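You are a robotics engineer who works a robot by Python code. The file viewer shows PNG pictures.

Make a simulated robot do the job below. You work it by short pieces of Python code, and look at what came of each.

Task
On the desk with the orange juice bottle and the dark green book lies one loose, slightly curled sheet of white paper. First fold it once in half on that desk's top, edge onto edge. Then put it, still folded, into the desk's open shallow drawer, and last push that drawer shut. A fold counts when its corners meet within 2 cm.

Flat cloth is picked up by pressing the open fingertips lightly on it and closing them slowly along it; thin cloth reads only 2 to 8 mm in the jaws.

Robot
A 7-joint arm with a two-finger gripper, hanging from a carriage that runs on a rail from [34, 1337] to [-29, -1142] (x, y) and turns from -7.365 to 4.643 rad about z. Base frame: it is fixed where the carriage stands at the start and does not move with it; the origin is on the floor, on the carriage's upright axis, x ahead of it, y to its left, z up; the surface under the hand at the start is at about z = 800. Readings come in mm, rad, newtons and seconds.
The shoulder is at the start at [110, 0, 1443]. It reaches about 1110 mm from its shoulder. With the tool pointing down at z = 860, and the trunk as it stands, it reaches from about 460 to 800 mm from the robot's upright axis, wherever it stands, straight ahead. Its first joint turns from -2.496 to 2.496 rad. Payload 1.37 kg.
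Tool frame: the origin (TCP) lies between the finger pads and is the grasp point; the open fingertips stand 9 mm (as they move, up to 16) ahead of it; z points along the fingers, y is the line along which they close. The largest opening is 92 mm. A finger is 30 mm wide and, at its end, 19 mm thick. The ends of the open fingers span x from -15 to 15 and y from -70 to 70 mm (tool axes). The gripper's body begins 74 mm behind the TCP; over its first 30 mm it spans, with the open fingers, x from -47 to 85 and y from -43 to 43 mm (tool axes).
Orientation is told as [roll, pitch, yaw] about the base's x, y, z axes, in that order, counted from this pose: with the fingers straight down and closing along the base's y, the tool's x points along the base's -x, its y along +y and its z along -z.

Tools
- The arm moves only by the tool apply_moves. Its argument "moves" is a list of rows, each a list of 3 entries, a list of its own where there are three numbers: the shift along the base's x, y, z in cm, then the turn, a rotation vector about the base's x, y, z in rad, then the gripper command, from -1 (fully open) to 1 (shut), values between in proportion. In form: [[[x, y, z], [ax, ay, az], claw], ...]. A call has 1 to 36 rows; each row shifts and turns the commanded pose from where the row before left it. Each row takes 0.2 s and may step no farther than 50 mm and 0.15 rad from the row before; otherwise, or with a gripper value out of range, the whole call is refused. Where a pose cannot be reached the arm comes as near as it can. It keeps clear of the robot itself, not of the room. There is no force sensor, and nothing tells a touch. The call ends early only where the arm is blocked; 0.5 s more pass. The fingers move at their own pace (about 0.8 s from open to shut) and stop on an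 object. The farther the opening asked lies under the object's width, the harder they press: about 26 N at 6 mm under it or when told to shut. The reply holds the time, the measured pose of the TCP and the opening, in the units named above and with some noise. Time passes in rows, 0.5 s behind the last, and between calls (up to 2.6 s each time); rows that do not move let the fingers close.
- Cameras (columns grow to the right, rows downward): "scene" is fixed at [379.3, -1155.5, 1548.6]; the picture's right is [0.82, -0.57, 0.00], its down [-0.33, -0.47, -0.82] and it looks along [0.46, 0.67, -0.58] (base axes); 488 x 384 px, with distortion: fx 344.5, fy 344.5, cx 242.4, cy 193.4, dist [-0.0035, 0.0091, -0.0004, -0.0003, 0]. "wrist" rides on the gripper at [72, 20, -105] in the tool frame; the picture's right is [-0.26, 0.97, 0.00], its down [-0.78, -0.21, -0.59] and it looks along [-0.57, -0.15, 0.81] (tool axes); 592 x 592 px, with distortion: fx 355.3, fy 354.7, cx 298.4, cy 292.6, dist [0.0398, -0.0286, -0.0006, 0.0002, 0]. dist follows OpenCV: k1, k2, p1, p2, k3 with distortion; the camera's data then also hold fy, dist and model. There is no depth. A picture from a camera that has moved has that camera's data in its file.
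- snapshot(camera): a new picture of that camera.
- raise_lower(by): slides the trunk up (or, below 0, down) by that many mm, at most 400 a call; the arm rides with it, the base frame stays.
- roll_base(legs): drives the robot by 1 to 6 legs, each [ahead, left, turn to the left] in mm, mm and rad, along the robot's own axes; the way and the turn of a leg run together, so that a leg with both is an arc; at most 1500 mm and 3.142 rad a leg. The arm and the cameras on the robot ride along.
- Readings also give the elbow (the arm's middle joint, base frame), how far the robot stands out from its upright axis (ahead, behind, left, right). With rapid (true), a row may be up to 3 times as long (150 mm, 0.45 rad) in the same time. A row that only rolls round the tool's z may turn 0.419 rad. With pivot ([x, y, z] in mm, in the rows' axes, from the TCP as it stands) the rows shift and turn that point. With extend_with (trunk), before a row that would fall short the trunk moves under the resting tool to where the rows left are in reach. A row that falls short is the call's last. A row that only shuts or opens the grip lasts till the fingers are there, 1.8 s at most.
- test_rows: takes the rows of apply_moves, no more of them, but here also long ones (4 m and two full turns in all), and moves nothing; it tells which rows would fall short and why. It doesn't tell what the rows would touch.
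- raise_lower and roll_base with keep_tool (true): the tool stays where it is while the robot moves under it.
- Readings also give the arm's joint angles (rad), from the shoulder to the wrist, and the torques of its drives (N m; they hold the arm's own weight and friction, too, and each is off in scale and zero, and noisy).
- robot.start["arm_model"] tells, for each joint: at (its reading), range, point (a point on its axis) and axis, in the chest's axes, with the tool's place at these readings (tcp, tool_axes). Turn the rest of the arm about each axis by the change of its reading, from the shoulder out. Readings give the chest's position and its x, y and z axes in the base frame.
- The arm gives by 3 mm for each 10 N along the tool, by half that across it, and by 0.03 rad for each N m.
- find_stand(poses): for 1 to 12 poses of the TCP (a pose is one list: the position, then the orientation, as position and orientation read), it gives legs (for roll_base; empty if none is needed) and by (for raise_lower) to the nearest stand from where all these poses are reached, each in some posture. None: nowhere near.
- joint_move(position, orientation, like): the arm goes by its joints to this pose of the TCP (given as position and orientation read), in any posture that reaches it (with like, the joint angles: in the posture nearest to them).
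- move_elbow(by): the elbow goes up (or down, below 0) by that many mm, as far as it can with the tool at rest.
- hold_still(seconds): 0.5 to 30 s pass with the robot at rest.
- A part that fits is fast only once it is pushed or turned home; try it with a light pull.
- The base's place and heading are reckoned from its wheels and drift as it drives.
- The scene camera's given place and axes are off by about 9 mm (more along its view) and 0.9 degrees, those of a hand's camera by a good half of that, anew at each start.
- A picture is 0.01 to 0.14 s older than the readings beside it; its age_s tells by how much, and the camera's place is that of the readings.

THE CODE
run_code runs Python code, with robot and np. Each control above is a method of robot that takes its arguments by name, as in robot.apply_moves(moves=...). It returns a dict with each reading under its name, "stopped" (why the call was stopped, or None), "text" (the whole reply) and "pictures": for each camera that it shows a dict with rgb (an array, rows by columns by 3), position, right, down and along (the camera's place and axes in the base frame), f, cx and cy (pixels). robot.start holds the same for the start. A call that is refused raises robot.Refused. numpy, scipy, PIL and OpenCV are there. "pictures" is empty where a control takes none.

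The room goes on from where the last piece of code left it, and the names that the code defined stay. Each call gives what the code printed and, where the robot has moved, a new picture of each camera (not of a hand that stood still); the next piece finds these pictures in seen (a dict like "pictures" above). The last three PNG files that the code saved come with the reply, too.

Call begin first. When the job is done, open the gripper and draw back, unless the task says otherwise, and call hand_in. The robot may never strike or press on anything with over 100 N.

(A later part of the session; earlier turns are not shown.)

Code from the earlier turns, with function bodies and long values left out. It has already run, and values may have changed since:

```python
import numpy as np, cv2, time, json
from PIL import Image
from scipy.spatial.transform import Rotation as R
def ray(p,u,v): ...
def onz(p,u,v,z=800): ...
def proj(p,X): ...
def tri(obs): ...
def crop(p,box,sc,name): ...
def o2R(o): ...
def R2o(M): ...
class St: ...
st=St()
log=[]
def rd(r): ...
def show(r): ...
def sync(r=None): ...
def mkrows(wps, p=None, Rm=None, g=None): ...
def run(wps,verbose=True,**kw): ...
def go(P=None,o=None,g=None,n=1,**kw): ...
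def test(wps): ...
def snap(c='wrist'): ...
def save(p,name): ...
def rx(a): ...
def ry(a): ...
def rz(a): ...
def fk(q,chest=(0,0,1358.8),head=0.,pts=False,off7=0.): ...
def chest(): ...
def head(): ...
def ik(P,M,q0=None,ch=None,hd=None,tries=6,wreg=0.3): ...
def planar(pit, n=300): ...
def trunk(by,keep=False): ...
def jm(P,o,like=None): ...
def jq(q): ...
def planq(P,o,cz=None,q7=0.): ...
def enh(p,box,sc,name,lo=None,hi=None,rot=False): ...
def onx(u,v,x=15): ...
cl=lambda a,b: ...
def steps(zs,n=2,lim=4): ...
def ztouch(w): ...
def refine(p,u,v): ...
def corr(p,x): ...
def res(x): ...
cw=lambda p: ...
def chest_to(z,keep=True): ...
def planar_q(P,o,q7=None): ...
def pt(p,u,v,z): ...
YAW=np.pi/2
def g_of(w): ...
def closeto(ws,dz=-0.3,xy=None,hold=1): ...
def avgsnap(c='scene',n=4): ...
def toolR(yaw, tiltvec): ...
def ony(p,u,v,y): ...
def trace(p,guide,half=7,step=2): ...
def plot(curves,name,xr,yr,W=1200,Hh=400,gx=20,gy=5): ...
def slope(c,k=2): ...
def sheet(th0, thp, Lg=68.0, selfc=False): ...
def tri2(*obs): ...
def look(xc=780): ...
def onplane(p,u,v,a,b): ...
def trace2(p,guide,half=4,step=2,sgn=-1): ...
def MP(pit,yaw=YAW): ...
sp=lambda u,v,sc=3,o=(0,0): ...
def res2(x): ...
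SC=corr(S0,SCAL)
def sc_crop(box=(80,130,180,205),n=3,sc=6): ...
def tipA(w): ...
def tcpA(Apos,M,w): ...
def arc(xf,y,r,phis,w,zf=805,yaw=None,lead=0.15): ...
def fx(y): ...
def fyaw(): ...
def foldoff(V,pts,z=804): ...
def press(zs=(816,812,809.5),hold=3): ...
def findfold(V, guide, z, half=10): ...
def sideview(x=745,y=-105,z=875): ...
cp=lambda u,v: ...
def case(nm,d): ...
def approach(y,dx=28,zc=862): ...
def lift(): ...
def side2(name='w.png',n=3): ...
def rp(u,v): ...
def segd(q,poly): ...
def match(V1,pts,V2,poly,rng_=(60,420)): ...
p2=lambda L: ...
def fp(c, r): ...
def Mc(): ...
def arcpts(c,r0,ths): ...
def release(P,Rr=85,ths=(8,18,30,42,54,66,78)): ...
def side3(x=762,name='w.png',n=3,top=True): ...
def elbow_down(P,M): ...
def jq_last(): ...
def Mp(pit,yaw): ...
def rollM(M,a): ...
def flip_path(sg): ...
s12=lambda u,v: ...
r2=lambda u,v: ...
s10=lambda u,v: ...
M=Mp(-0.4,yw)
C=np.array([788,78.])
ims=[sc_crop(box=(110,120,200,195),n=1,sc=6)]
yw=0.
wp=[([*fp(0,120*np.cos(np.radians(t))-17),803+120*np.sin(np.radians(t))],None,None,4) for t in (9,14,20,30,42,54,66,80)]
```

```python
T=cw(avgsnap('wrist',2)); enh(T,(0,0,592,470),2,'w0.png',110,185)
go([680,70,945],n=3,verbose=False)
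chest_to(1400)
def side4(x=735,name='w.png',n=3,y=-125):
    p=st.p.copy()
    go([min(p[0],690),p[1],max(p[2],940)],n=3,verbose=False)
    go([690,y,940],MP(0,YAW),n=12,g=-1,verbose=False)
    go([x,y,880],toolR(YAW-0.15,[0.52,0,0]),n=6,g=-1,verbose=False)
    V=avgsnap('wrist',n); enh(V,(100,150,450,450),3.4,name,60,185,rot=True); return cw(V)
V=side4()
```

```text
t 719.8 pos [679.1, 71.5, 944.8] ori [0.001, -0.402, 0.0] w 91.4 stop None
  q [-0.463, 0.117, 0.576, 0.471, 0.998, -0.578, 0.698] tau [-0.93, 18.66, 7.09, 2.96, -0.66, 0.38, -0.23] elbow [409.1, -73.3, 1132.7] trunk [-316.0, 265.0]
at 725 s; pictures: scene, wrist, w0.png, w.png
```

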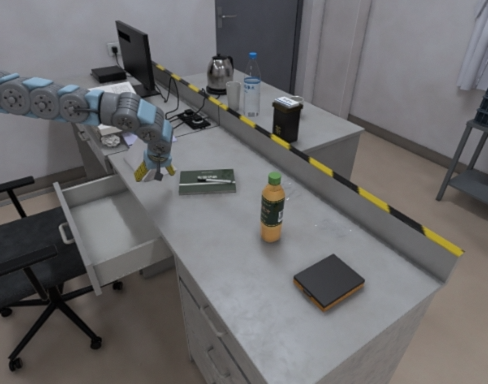

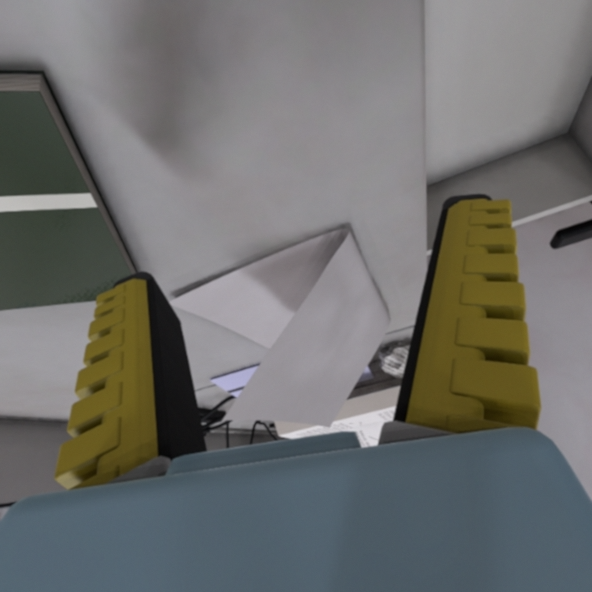

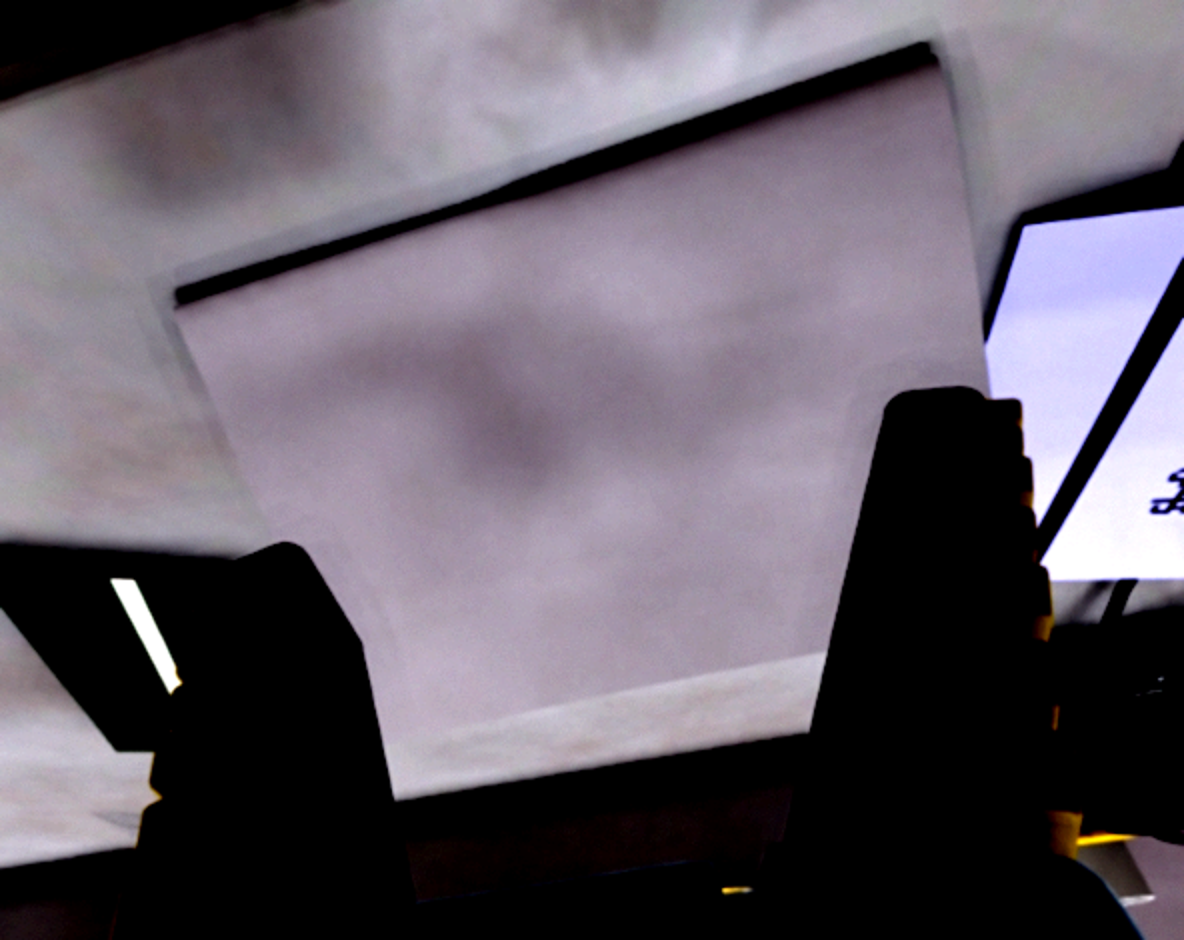

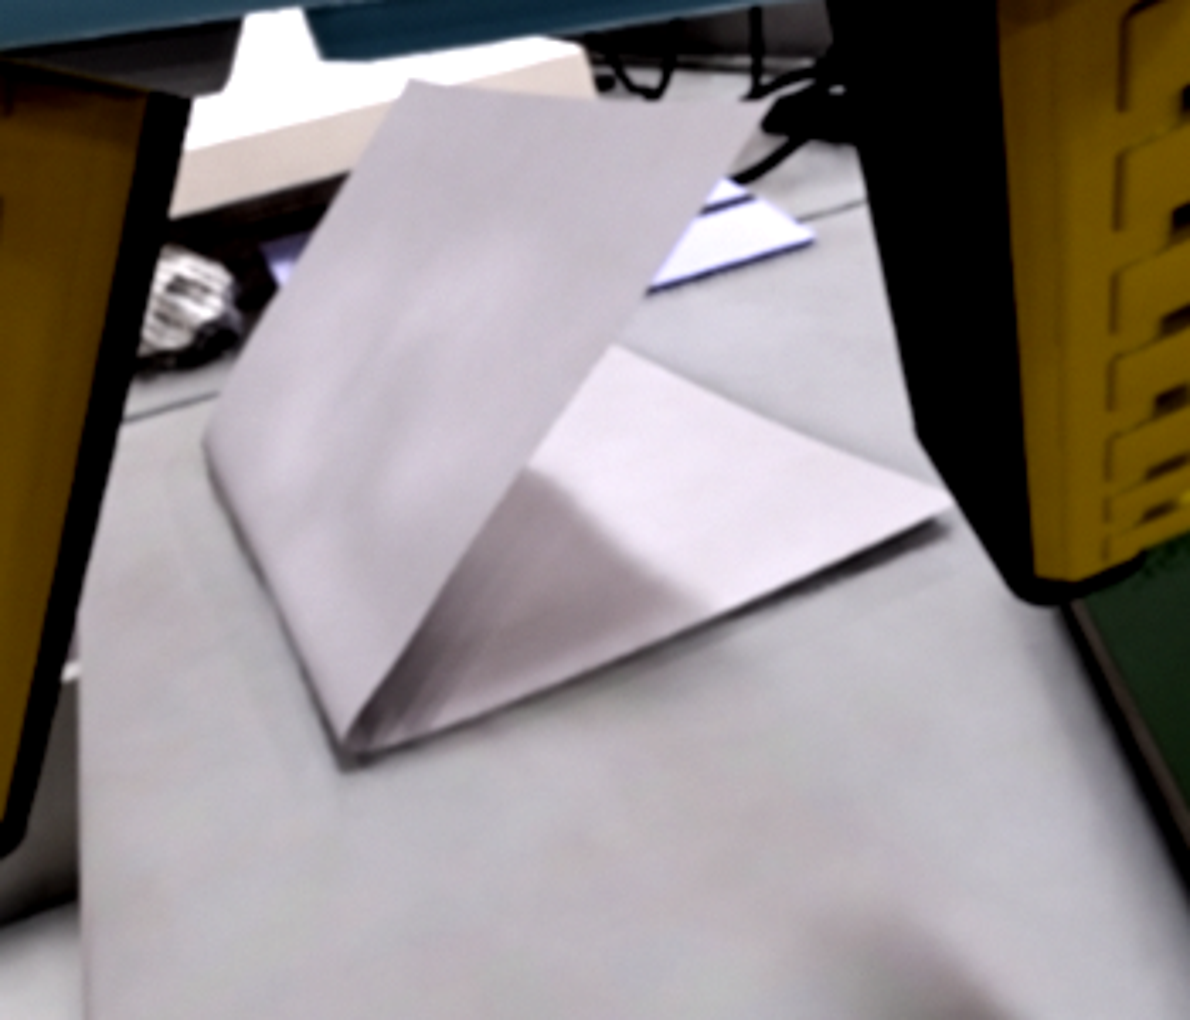

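```python
a=tri([(V,*rp(338,742)),(T,*sp(176,308,2))]); b=tri([(V,*rp(203,443)),(T,*sp(938,62,2))]); print(a,b)
for u,v in [(952,505),(700,615),(450,725),(365,752),(338,742),(400,660),(520,470),(640,290),(767,102)]:
    print(onplane(V,*rp(u,v),a[0],a[0]+np.array([100,(a[0][0]-b[0][0])/2.1,0])).round(0),end=' ')
# fingertip model: lowest point and pad point (tool y, tool z) against opening
FW=[58,70,80,92]; FY=[35,42,48.5,58.5]; FZ=[16.3,14.8,13,9.3]; PY=[31,38.5,44.5,53.5]; PZ=[9.3,7.8,6,2.5]
```

```text
(array([712.966, -28.702, 804.332]), [0.5, 0.5]) (array([710.874, 178.99 , 804.436]), [0.7, 0.7])
[860. -27. 804.] [794. -28. 801.] [736. -28. 798.] [718. -29. 800.] [713. -29. 805.] [730. -29. 817.] [762. -28. 847.] [793. -28. 874.] [824. -28. 901.]
at 725 s; pictures: none, as the robot has not moved
```

```python
for ch in (1400,1370,1340,1310,1280):
    out=[]
    for P_,pit in [([765,75,812],0),([775,75,822],0.16),([745,75,822],0.16),([735,75,890],0.0),([680,75,925],0.0)]:
        q,e=ik(np.array(P_,float),MP(pit,YAW),q0=[-0.6,0.4,0.3,0.05,0.3,-0.55,-1.6],ch=np.array([0,0,ch]),tries=1,wreg=0.02); out.append((round(float(e),1),round(float(q[5]),2)))
    print(ch,out)
```

```text
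1400 [(0.0, -0.47), (20.3, -0.47), (2.9, -0.49), (0.0, -0.57), (0.0, -0.65)]
1370 [(0.0, -0.48), (13.5, -0.49), (0.0, -0.5), (0.0, -0.57), (0.0, -0.68)]
1340 [(0.0, -0.51), (7.5, -0.52), (0.0, -0.55), (0.0, -0.59), (13.7, -0.68)]
1310 [(0.0, -0.53), (2.4, -0.54), (0.0, -0.58), (0.0, -0.61), (32.9, -0.68)]
1280 [(0.0, -0.55), (0.0, -0.57), (0.0, -0.61), (0.0, -0.64), (34.7, -0.68)]
at 725 s; pictures: none, as the robot has not moved
```

```python
fold=[np.array([713.,-29]),np.array([711.,179])]; yw=fyaw()-np.pi/2
def Mt(pit): return R.from_rotvec(pit*np.array([-np.sin(yw),np.cos(yw),0])).as_matrix()@o2R([0,0,YAW+yw])
def tcp_for(c,r,z,yt,zt,pit):
    # TCP such that the finger point (yt toward the wing, zt along the tool) is at (c,r,z)
    dr=yt*np.cos(pit)-zt*np.sin(pit); dz=-yt*np.sin(pit)-zt*np.cos(pit)
    return [*fp(c,r-dr),z-dz]
go([700,-110,935],MP(0,YAW),n=6,verbose=False)
go([712,75,925],Mt(0),n=8,verbose=False)
R0=115
go(tcp_for(0,R0*np.cos(.9),807+R0*np.sin(.9),66,6.5,0),n=3)
chest_to(1315)
wp=[]
for t,pit in [(42,0.02),(32,0.04),(22,0.06),(13,0.08),(6,0.08),(2,0.08)]:
    a_=np.radians(t); wp.append((tcp_for(0,R0*np.cos(a_),805+R0*np.sin(a_),66,6.5,pit),Mt(pit),None,4))
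run(wp)
W=cw(avgsnap('wrist',2)); enh(W,(0,0,592,460),2,'w1.png',60,185)
Image.fromarray(sc_crop(box=(115,135,185,190),n=3,sc=12)).save('s.png')
```

```text
t 730.1 pos [716.7, 78.0, 903.4] ori [0.003, -0.001, 1.58] w 91.4 stop None
  q [-0.78, 0.613, 0.511, -0.201, -0.286, -0.311, -1.63] tau [-0.1, 21.87, -6.12, 5.98, -0.05, -0.12, -0.18] elbow [553.5, 86.3, 1313.8] trunk [-316.0, 265.0]
drift [-1.285  3.947  1.717]
Traceback (most recent call last):
  File "code29", line 5, in chest_to
    if abs(d)>4: trunk(d,keep)
                 ~~~~~^^^^^^^^
  File "code9", line 6, in trunk
    if np.linalg.norm(np.array(r['position'])-st.p)>4: print('drift',np.array(r['position'])-st.p); sync(r)
                                                                                                    ~~~~^^^
  File "code5", line 13, in sync
    st.p=np.array(r['position'],float); st.R=o2R(r['orientation'])
                                             ~~~^^^^^^^^^^^^^^^^^^
  File "code4", line 3, in o2R
    def o2R(o): return R.from_euler('xyz',o).as_matrix()@R0
                       ~~~~~~~~~~~~~~~~~~~~~~~~~~~~~~~~~^~~
ValueError: matmul: Input operand 1 does not have enough dimensions (has 0, gufunc core with signature (n?,k),(k,m?)->(n?,m?) requires 1)
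at 732 s; pictures: scene, wrist
```

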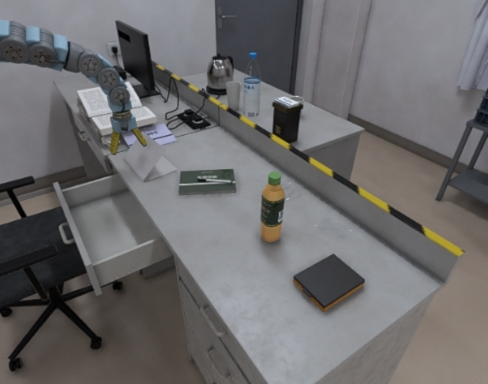

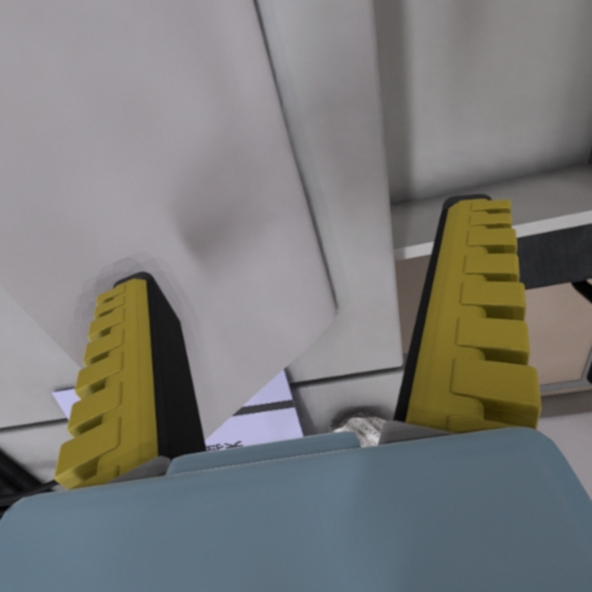

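```python
R0=np.diag([-1.,1,-1]); RA=115
r=rd(robot.hold_still(seconds=0.5)); log.append({k:v for k,v in r.items() if k!='pictures'}); sync(r); show(r); print(chest())
def test(wps):
    p=st.p.copy();Rm=st.R.copy();rr=[]
    for P_,M_,G,n in wps:
        P_=p if P_ is None else np.array(P_,float); M_=Rm if M_ is None else M_
        rr.append([[float(a) for a in (P_-p)/10],[float(a) for a in R.from_matrix(M_@Rm.T).as_rotvec()],float(st.g)]); p,Rm=P_,M_
    t=robot.test_rows(moves=rr)['text']; print(t[:500]); return 'every row' in t
wp=[]
for t,pit in [(42,0.02),(32,0.04),(22,0.06),(13,0.08),(6,0.08),(2,0.08)]:
    a_=np.radians(t); wp.append((tcp_for(0,RA*np.cos(a_),805+RA*np.sin(a_),66,6.5,pit),Mt(pit),None,4))
ok=test(wp+[([762,75,810],Mt(0),None,1),([768,75,822],Mt(0.16),None,1)])
```

```text
t 732.2 pos [716.3, 78.6, 905.1] ori [0.002, -0.004, 1.58] w 91.4 stop None
  q [-0.96, 0.654, 0.63, -0.152, -0.414, -0.375, -1.669] tau [-0.31, 16.7, -8.68, 5.81, -0.12, 0.01, -0.11] elbow [530.5, 96.5, 1286.8] trunk [-253.0, 328.0]
[   0.1    0.8 1335.9]
every row is in reach
at 732 s; pictures: scene, wrist
```

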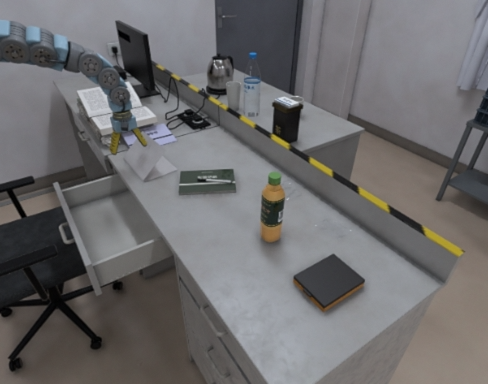

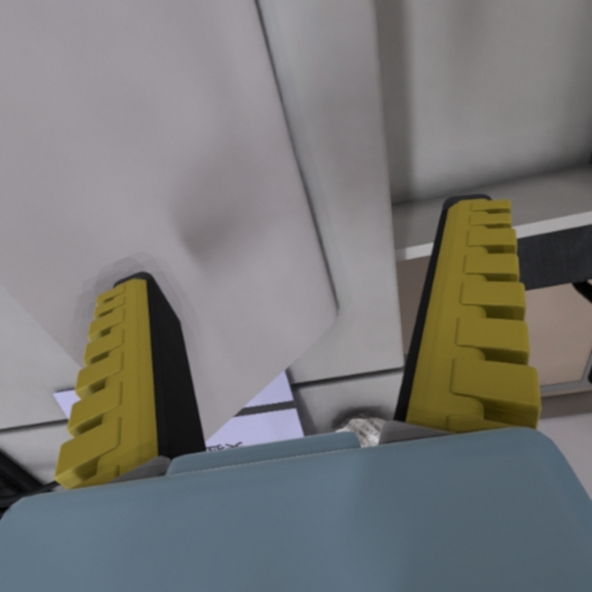

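```python
run(wp)
W=cw(avgsnap('wrist',2)); enh(W,(0,0,592,460),2,'w1.png',60,185)
Image.fromarray(sc_crop(box=(115,135,185,190),n=3,sc=12)).save('s.png')
```

```text
t 737.2 pos [760.0, 75.3, 819.4] ori [0.085, 0.0, 1.579] w 91.4 stop None
  q [-0.536, 0.471, 0.283, -0.024, 0.082, -0.473, -1.623] tau [-0.73, 27.23, 0.24, 7.41, -0.19, -0.14, -0.27] elbow [574.2, 86.8, 1166.6] trunk [-253.0, 328.0]
at 737 s; pictures: scene, wrist, w1.png, s.png
```

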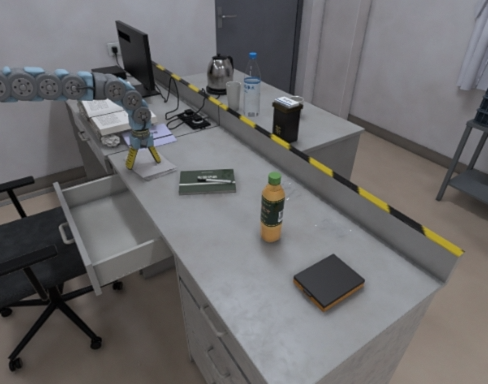

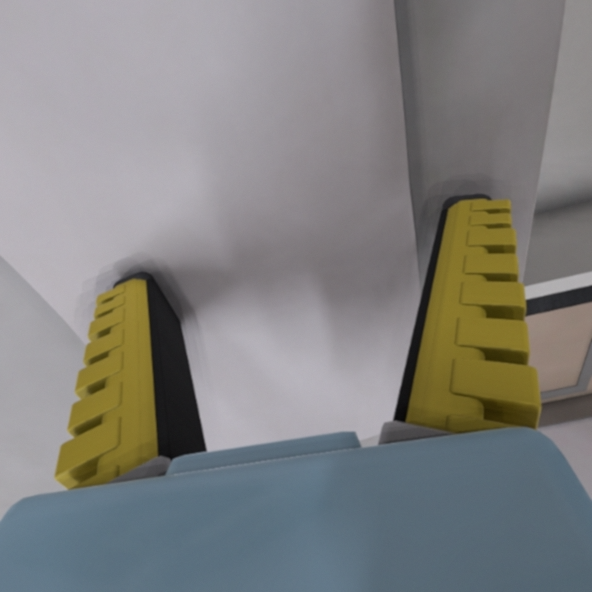

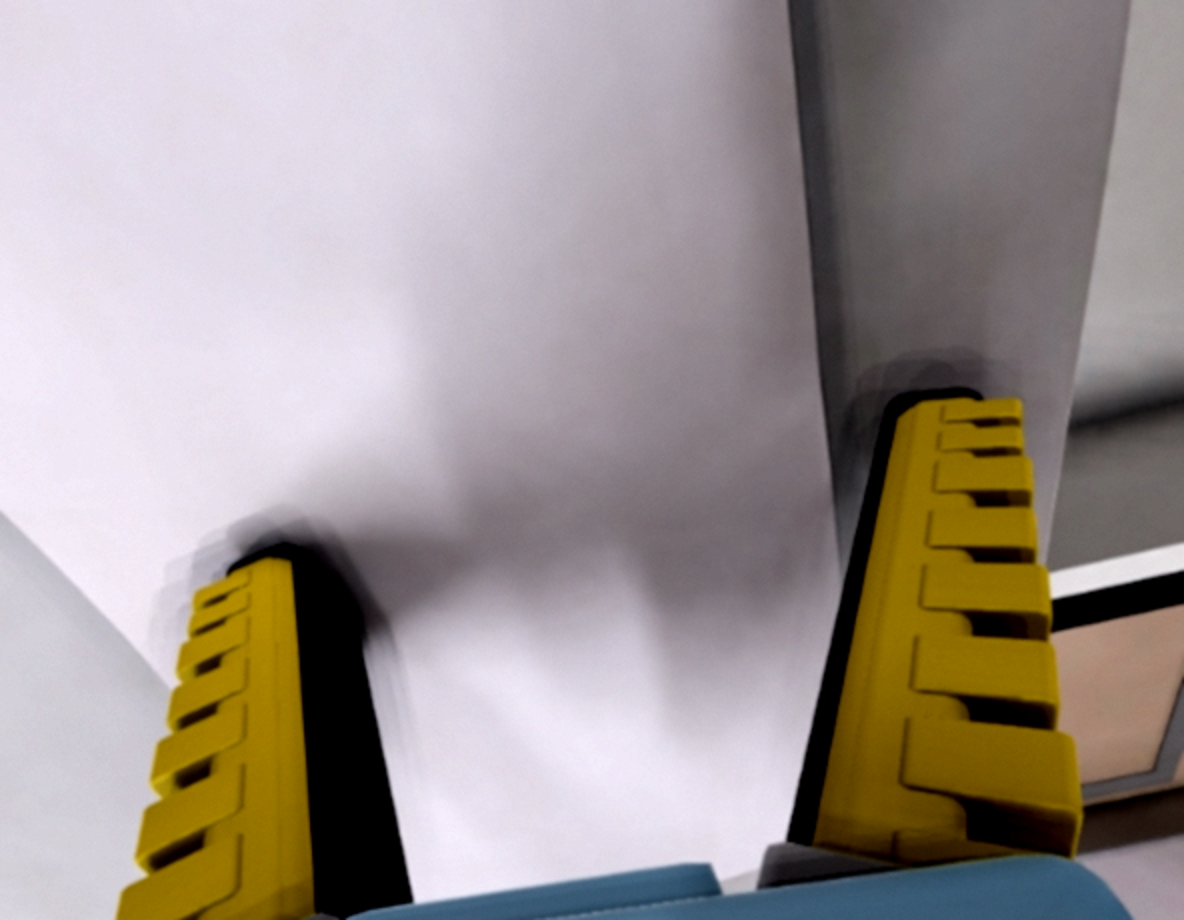

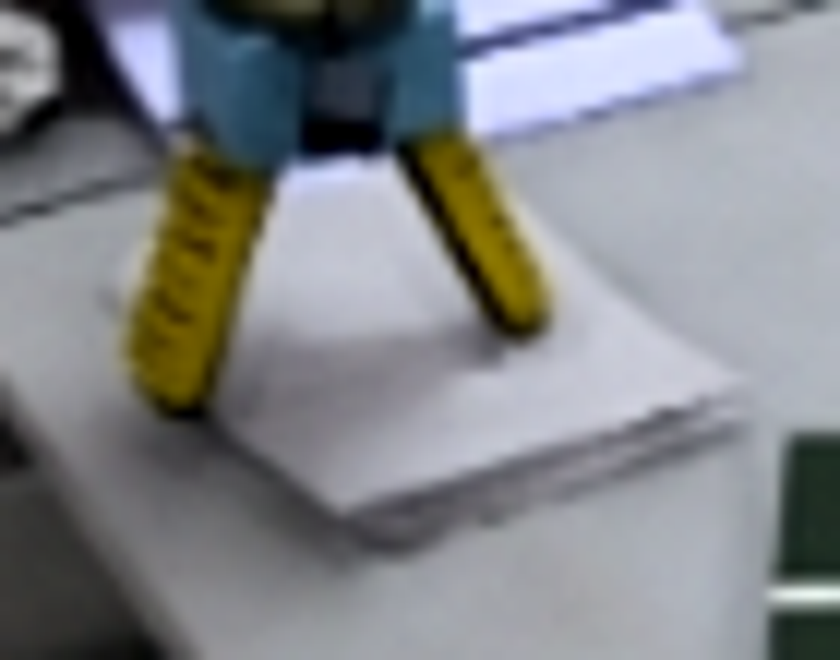

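```python
rF=122.-10  # r of the front tip's lowest point
rF=(st.p[0]-712)+58.5*np.cos(0.08)-9.3*np.sin(0.08); print(rF)
r=run([(tcp_for(0,rF,802,58.5,9.3,0.05),Mt(0.05),None,3),(tcp_for(0,rF,798.5,58.5,9.3,0.04),Mt(0.04),None,3)])
W=cw(avgsnap('wrist',2)); enh(W,(0,0,592,460),2,'w1.png',60,185)
bx3=(115,135,185,190)
Image.fromarray(sc_crop(box=bx3,n=3,sc=12)).save('s.png')
def apex(Wv,wp_,sp_):
    # wrist points (2x image) against a scene line (12x crop)
    o,d1=ray(SC,*sp(*sp_[0],12,bx3[:2])); _,d2=ray(SC,*sp(*sp_[1],12,bx3[:2])); n=np.cross(d1,d2)
    for u,v in wp_:
        o2,d=ray(Wv,*sp(u,v,2)); print((o2+d*((o-o2)@n)/(d@n)).round(1))
```

```text
107.22787563081401
t 738.9 pos [762.5, 74.7, 812.4] ori [0.024, 0.0, 1.578] w 92.2 stop None
  q [-0.618, 0.489, 0.339, -0.065, 0.066, -0.417, -1.658] tau [-1.45, 0.11, -2.0, -11.98, -0.09, -1.03, -0.25] elbow [571.3, 89.8, 1176.4] trunk [-253.0, 328.0]
at 739 s; pictures: scene, wrist, w1.png, s.png
```

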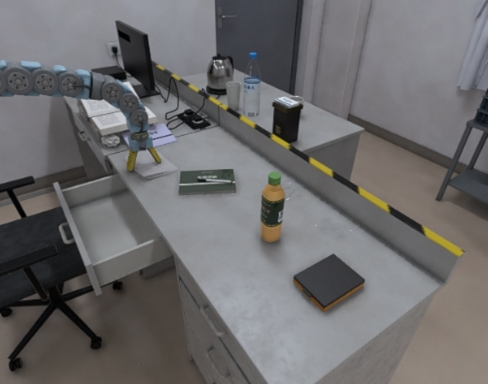

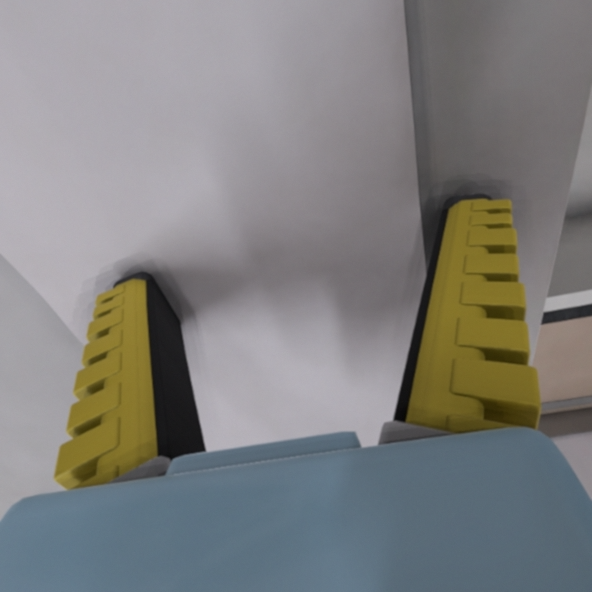

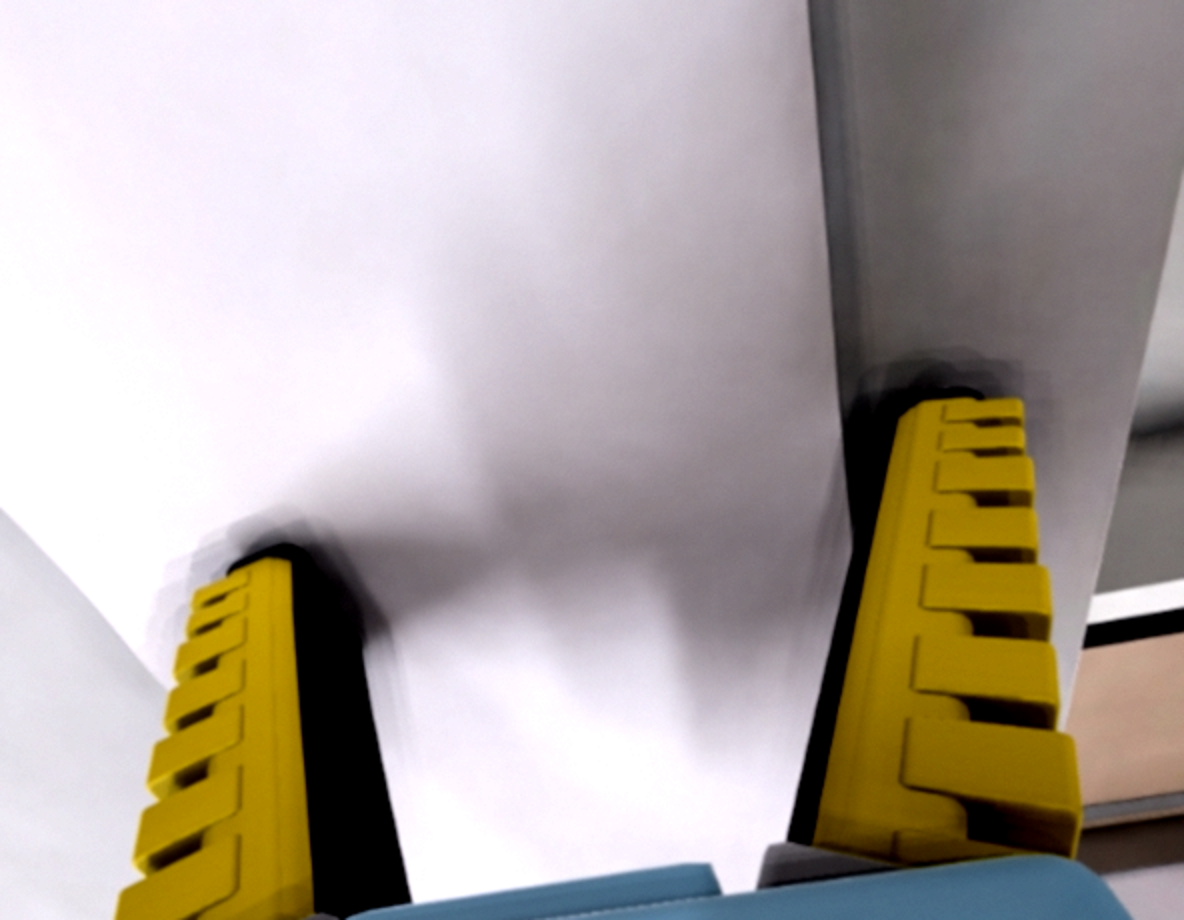

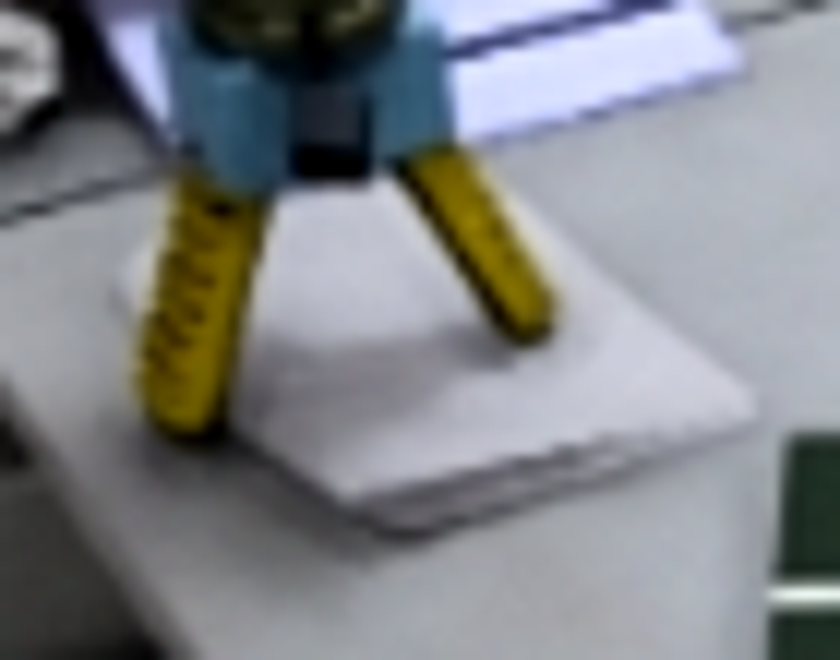

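```python
apex(W,[(808,0),(826,250),(843,430)],[(340,503),(235,425)])
r=run([(tcp_for(0,rF,800.5,58.5,9.3,0.04),Mt(0.04),None,3)])
```

```text
[717.3   4.7 810.9]
[715.8  33.8 806.5]
[713.8  65.  802.4]
t 739.5 pos [762.3, 74.9, 812.5] ori [0.025, 0.002, 1.581] w 92.2 stop None
  q [-0.614, 0.489, 0.335, -0.063, 0.065, -0.421, -1.656] tau [0.58, 8.19, -1.26, -8.16, -0.17, -0.83, -0.1] elbow [569.4, 88.3, 1174.5] trunk [-253.0, 328.0]
at 740 s; pictures: scene, wrist
```

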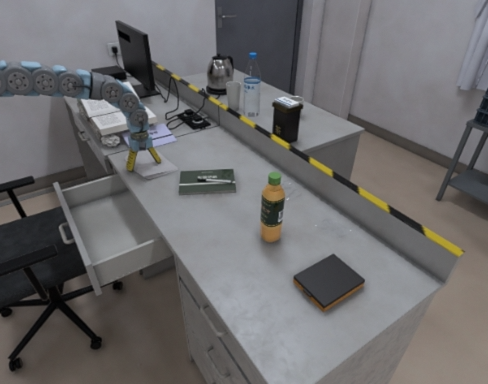

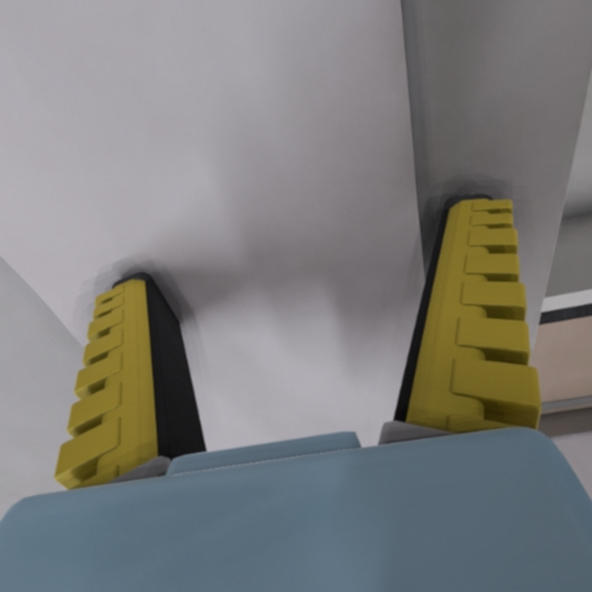

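```python
# lift front tip slightly, narrow the opening so that the rear tip comes over the crease
P_=st.p.copy()
run([(P_+[0,0,9],Mt(0.04),None,3),(P_+[7,0,15],Mt(0.02),g_of(80),4),(None,None,None,2)])
W=cw(avgsnap('wrist',1)); enh(W,(0,0,592,460),1.5,'w0.png',60,185)
run([([*st.p[:2],818],Mt(-0.01),None,3),([*st.p[:2],815],Mt(-0.01),None,3)])
W=cw(avgsnap('wrist',1)); enh(W,(0,0,592,460),1.5,'w1.png',60,185)
Image.fromarray(sc_crop(box=bx3,n=2,sc=10)).save('s.png')
```

```text
t 741.4 pos [767.8, 73.4, 825.7] ori [0.023, 0.005, 1.581] w 79.9 stop None
  q [-0.607, 0.49, 0.333, -0.054, 0.056, -0.433, -1.651] tau [-0.96, 26.05, -0.23, 6.01, -0.18, -0.03, -0.24] elbow [569.3, 89.7, 1185.4] trunk [-253.0, 328.0]
t 742.9 pos [769.2, 75.1, 815.3] ori [-0.003, -0.001, 1.579] w 80.4 stop None
  q [-0.618, 0.492, 0.34, -0.068, 0.063, -0.408, -1.662] tau [0.0, 23.85, -0.3, 4.65, -0.14, 0.01, -0.24] elbow [571.1, 87.5, 1180.0] trunk [-253.0, 328.0]
at 744 s; pictures: scene, wrist, w0.png, w1.png, s.png
```

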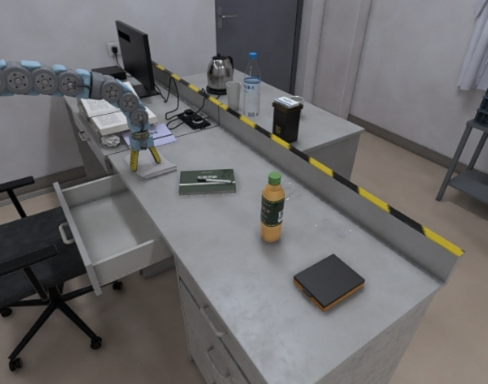

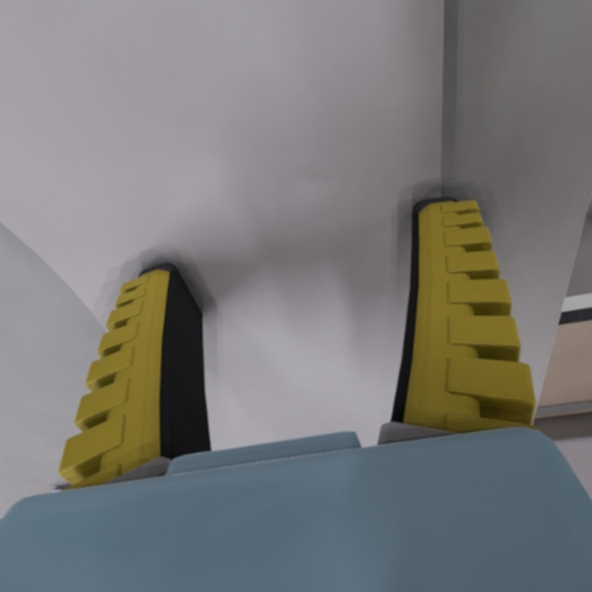

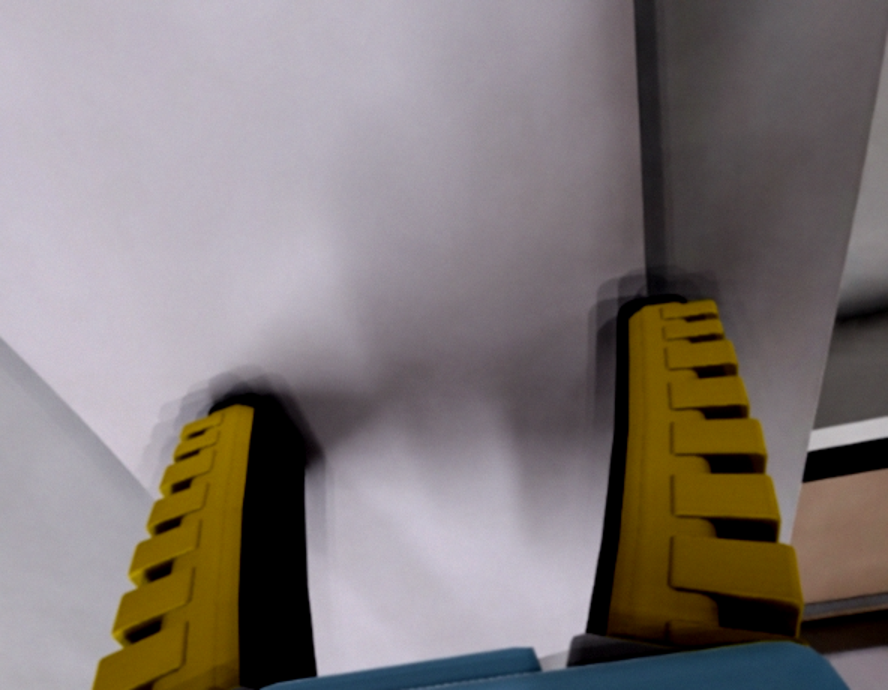

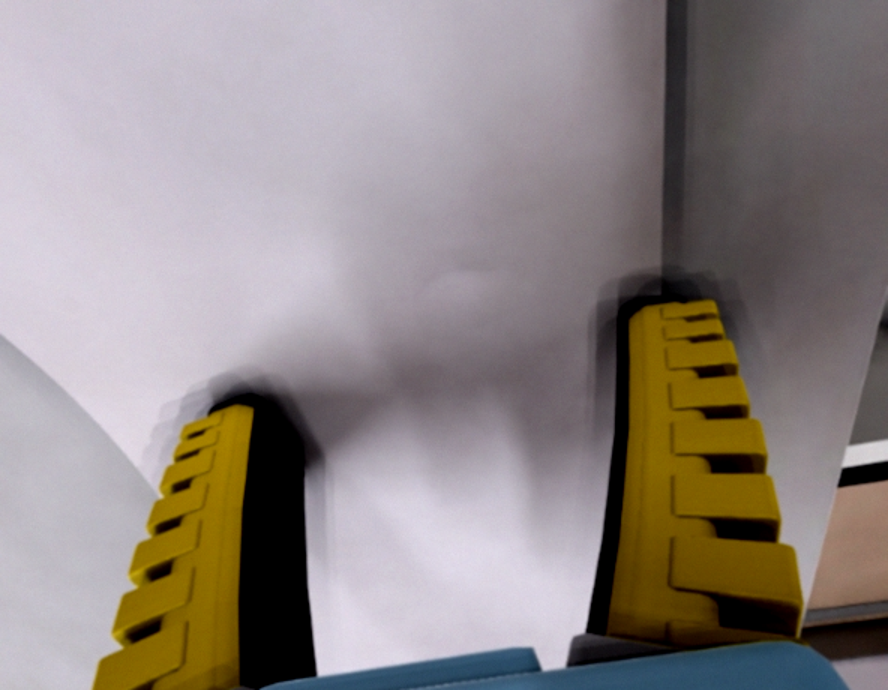

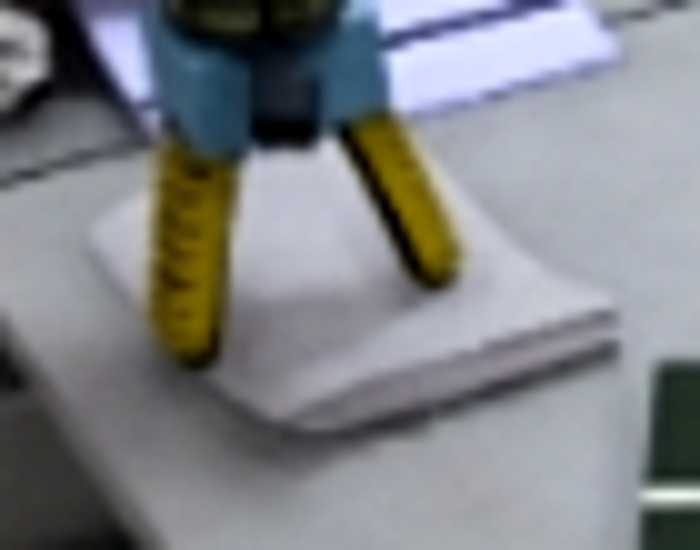

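```python
n_=np.array([np.cos(yw),np.sin(yw)])
release(st.p[:2].copy(),Rr=100,ths=(6,14,24,36,48,60,68))
Image.fromarray(sc_crop(box=(110,120,190,190),n=3,sc=10)).save('s.png')
```

```text
at 751 s; pictures: scene, wrist, s.png
```

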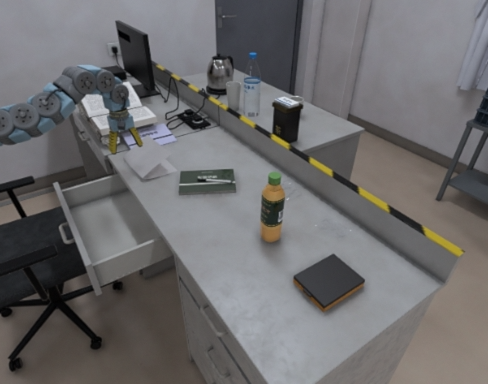

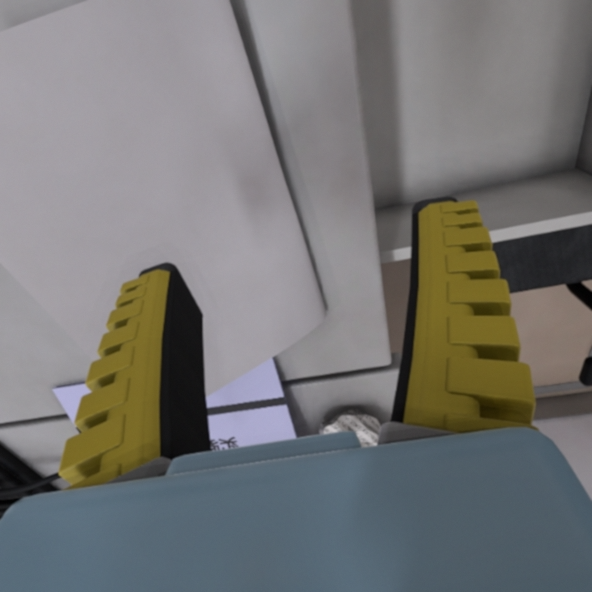

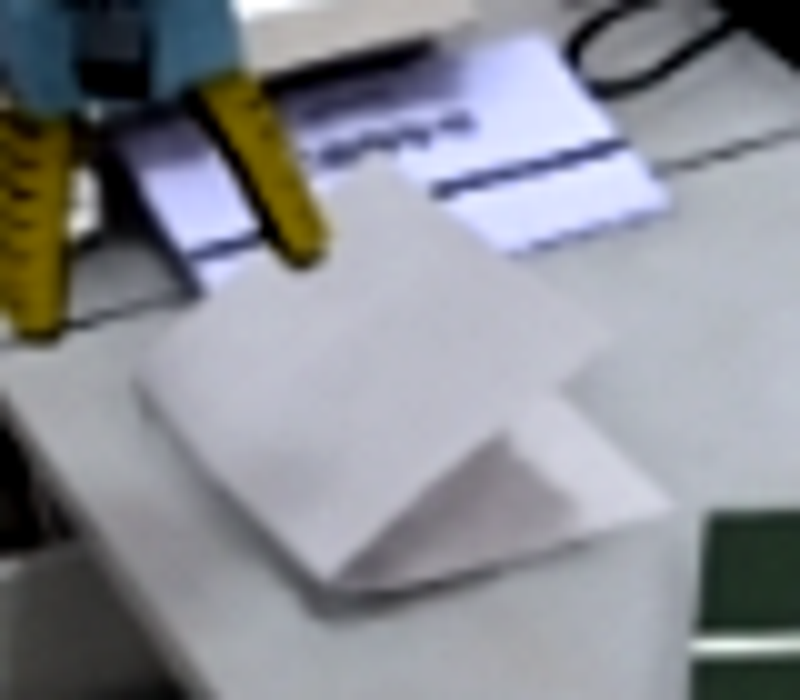

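```python
def clamp2(RA=140,ths=(42,32,22,13,7),zend=815.3,c=0):
    M=Mp(-0.4,yw)
    wp=[([*fp(c,RA*np.cos(np.radians(t))-17),808+RA*np.sin(np.radians(t))],M,None,3) for t in ths]
    wp+=[([*fp(c,RA-18),819],None,None,3),([*fp(c,RA-18),zend],None,None,2)]
    return run(wp)
def unclamp2(RA=140,ths=(5,8,12,17,24,32,42,54),c=0):
    p0=st.p[:2].copy(); n_=np.array([np.cos(yw),np.sin(yw)])
    return run([([*(p0-n_*RA*(1-np.cos(np.radians(t)))),808+RA*np.sin(np.radians(t))],None,None,4) for t in ths]+[(None,None,None,3)])
go([730,75,940],n=4,g=-1,verbose=False)
go([760,75,940],Mp(-0.4,yw),n=13,verbose=True)
T=cw(avgsnap('wrist',2)); enh(T,(0,0,592,470),2,'w0.png',110,185)
clamp2()
ims=[sc_crop(box=(110,120,190,190),n=2,sc=7)]
W=cw(avgsnap('wrist',1)); enh(W,(0,0,592,460),1.5,'w1.png',60,185)
unclamp2()
ims.append(sc_crop(box=(110,120,190,190),n=2,sc=7))
Image.fromarray(np.hstack(ims)).save('s.png')
```

```text
t 754.8 pos [759.1, 73.7, 938.7] ori [0.008, -0.398, 0.01] w 92.1 stop None
  q [-0.651, 0.215, 0.599, 0.363, 0.932, -0.602, 0.433] tau [-0.03, 21.23, 9.36, 3.98, -0.37, 0.66, -0.14] elbow [468.4, -26.5, 1097.0] trunk [-253.0, 328.0]
t 759.1 pos [834.5, 73.4, 813.8] ori [0.006, -0.4, 0.011] w 92.1 stop None
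  q [-0.75, 0.3, 0.442, 0.159, 0.49, -0.44, 0.059] tau [-1.18, 20.45, 7.96, 4.35, -0.2, -0.1, -0.14] elbow [509.0, 53.6, 1057.8] trunk [-237.0, 344.0]
t 766.3 pos [776.6, 75.4, 918.3] ori [0.003, -0.396, 0.014] w 92.1 stop None
  q [-0.658, 0.227, 0.545, 0.34, 0.798, -0.592, 0.358] tau [-1.06, 21.03, 9.94, 4.2, -0.57, 0.59, -0.13] elbow [477.3, -9.2, 1086.7] trunk [-229.0, 352.0]
at 766 s; pictures: scene, wrist, w0.png, w1.png, s.png
```

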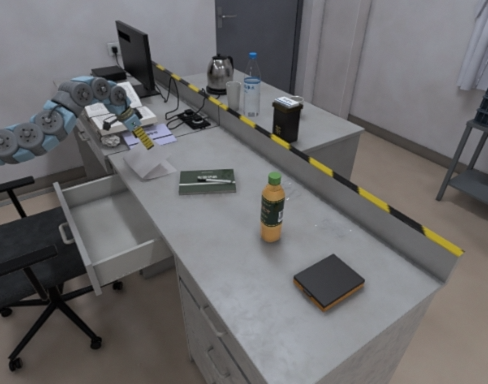

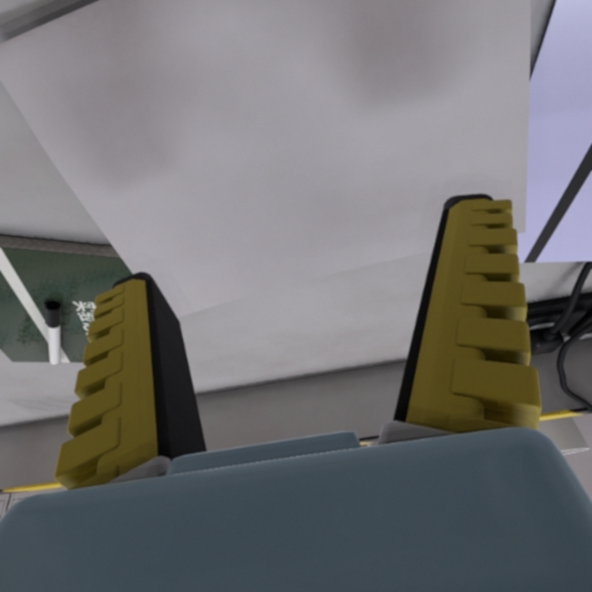

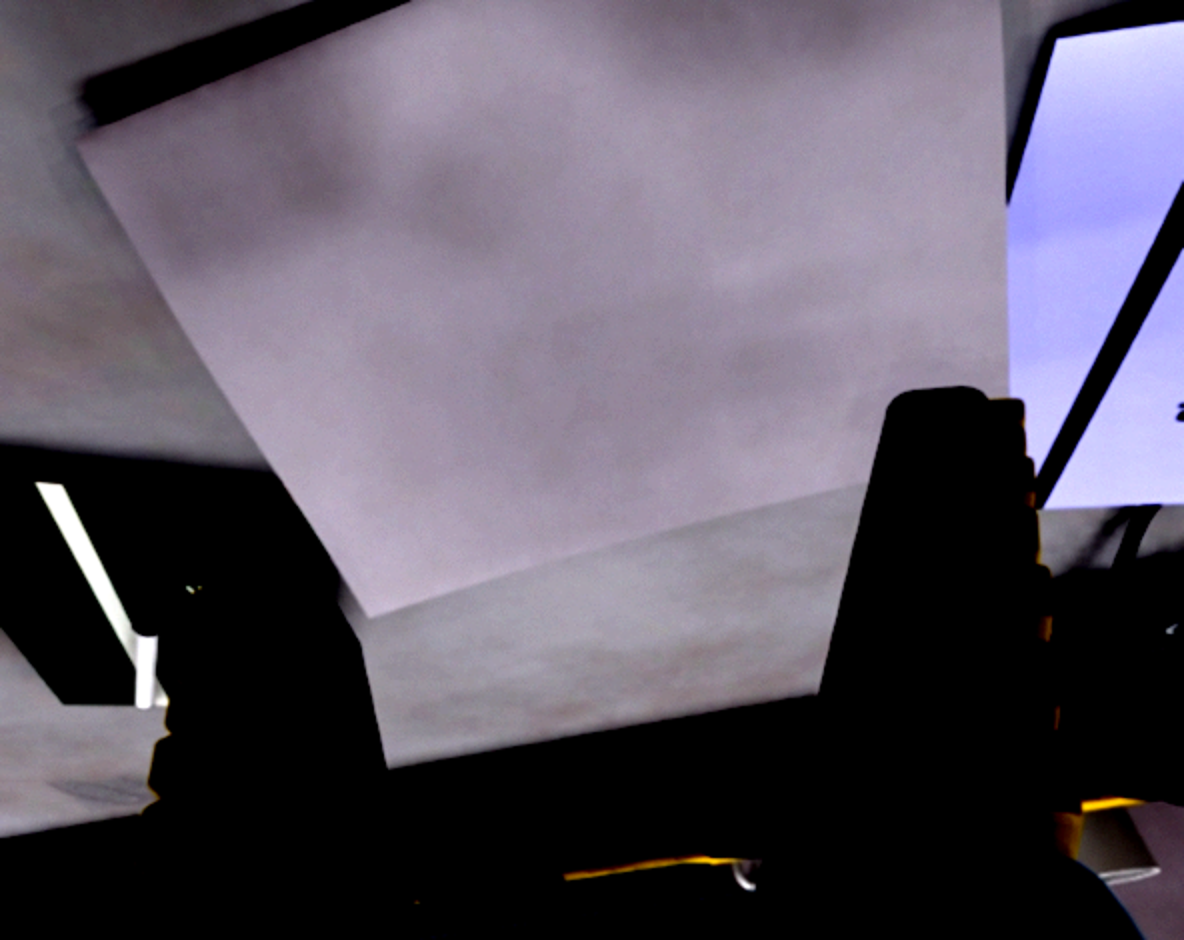

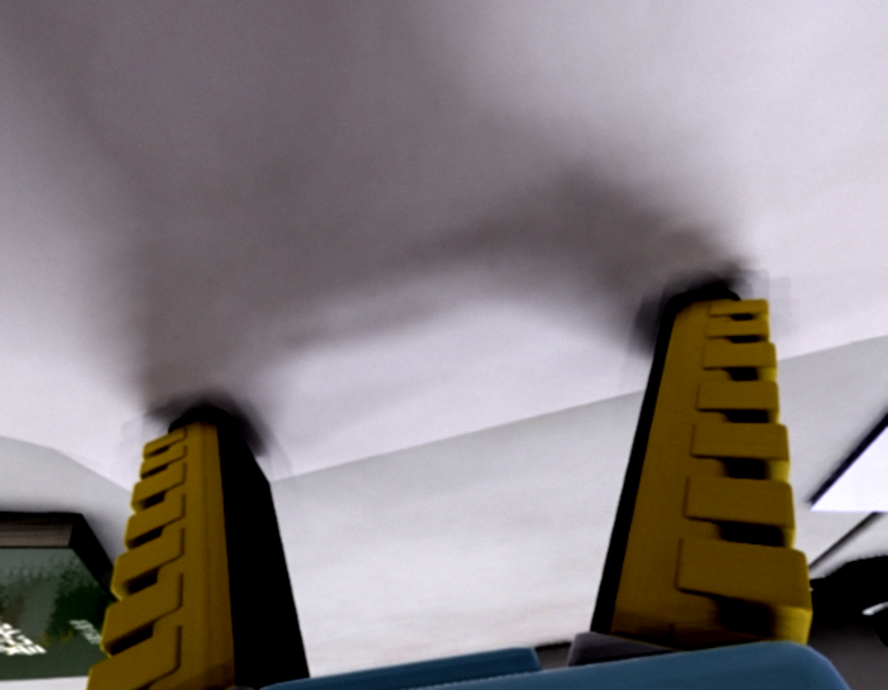

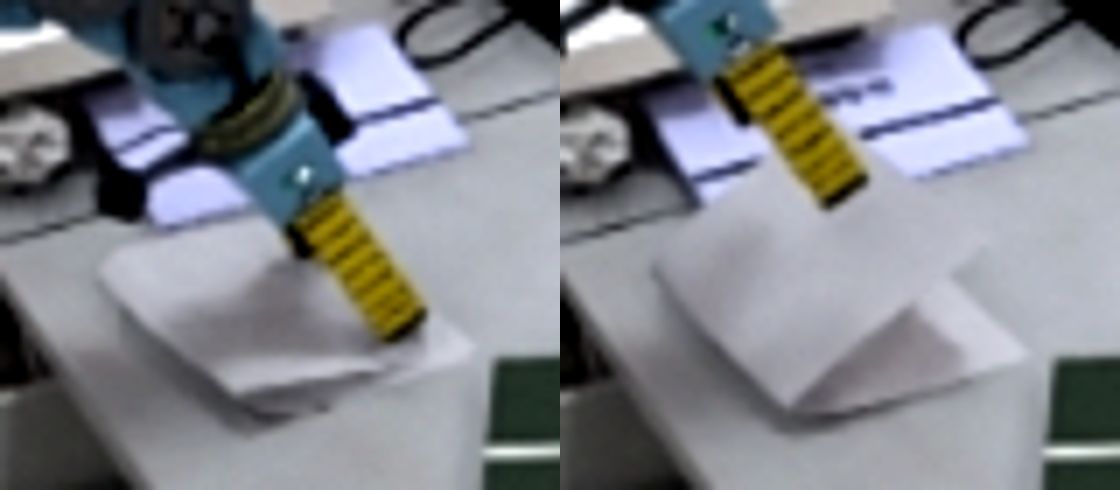

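```python
go([700,75,955],Mp(-0.3,yw),n=5,verbose=False)
chest_to(1400)
T=cw(avgsnap('wrist',3)); enh(T,(0,0,592,470),2,'w0.png',110,185)
V=side4(x=745,y=-118)
```

```text
t 769.6 pos [701.0, 75.7, 952.6] ori [0.002, -0.299, 0.008] w 92.1 stop None
  q [-0.489, 0.22, 0.585, 0.442, 1.103, -0.684, 0.599] tau [-0.57, 19.48, 6.48, 2.45, -0.53, 0.36, -0.18] elbow [460.6, -57.2, 1108.0] trunk [-219.0, 362.0]
!! time: 771.8
position: [692.7, -6.9, 945.5]
orientation: [-0.062, -0.186, 0.683]
width: 92.1
joint angles: [-0.374, 0.23, 0.606, 0.405, 1.23, -0.693, -0.255]
joint torques: [-1.41, 19.24, 7.07, 2.13, -0.31, 0.17, -0.2]
elbow: [449.1, -109.5, 1109.8]
out of reach, approached as far as the arm can: row 6 (row 6: joint 3, 6 at its end (1 is at the shoulder); short by 15.0 mm and 0.122 rad)
joints allow a turn about the tool's z of: [3.142, -2.618]
trunk travel left (down, up): [-219.0, 362.0]
robot x, y, heading: [4.7, -3.5, -0.001]
stands out: [747.0, 140.0, 117.0, 189.0]
chest position: [-0.2, -0.0, 1302.5]
chest axes: [[1.0, 0.0, 0.0], [0.0, 1.0, -0.0002], [0.0, 0.0002, 1.0]]
at 774 s; pictures: scene, wrist, w0.png, w.png
```

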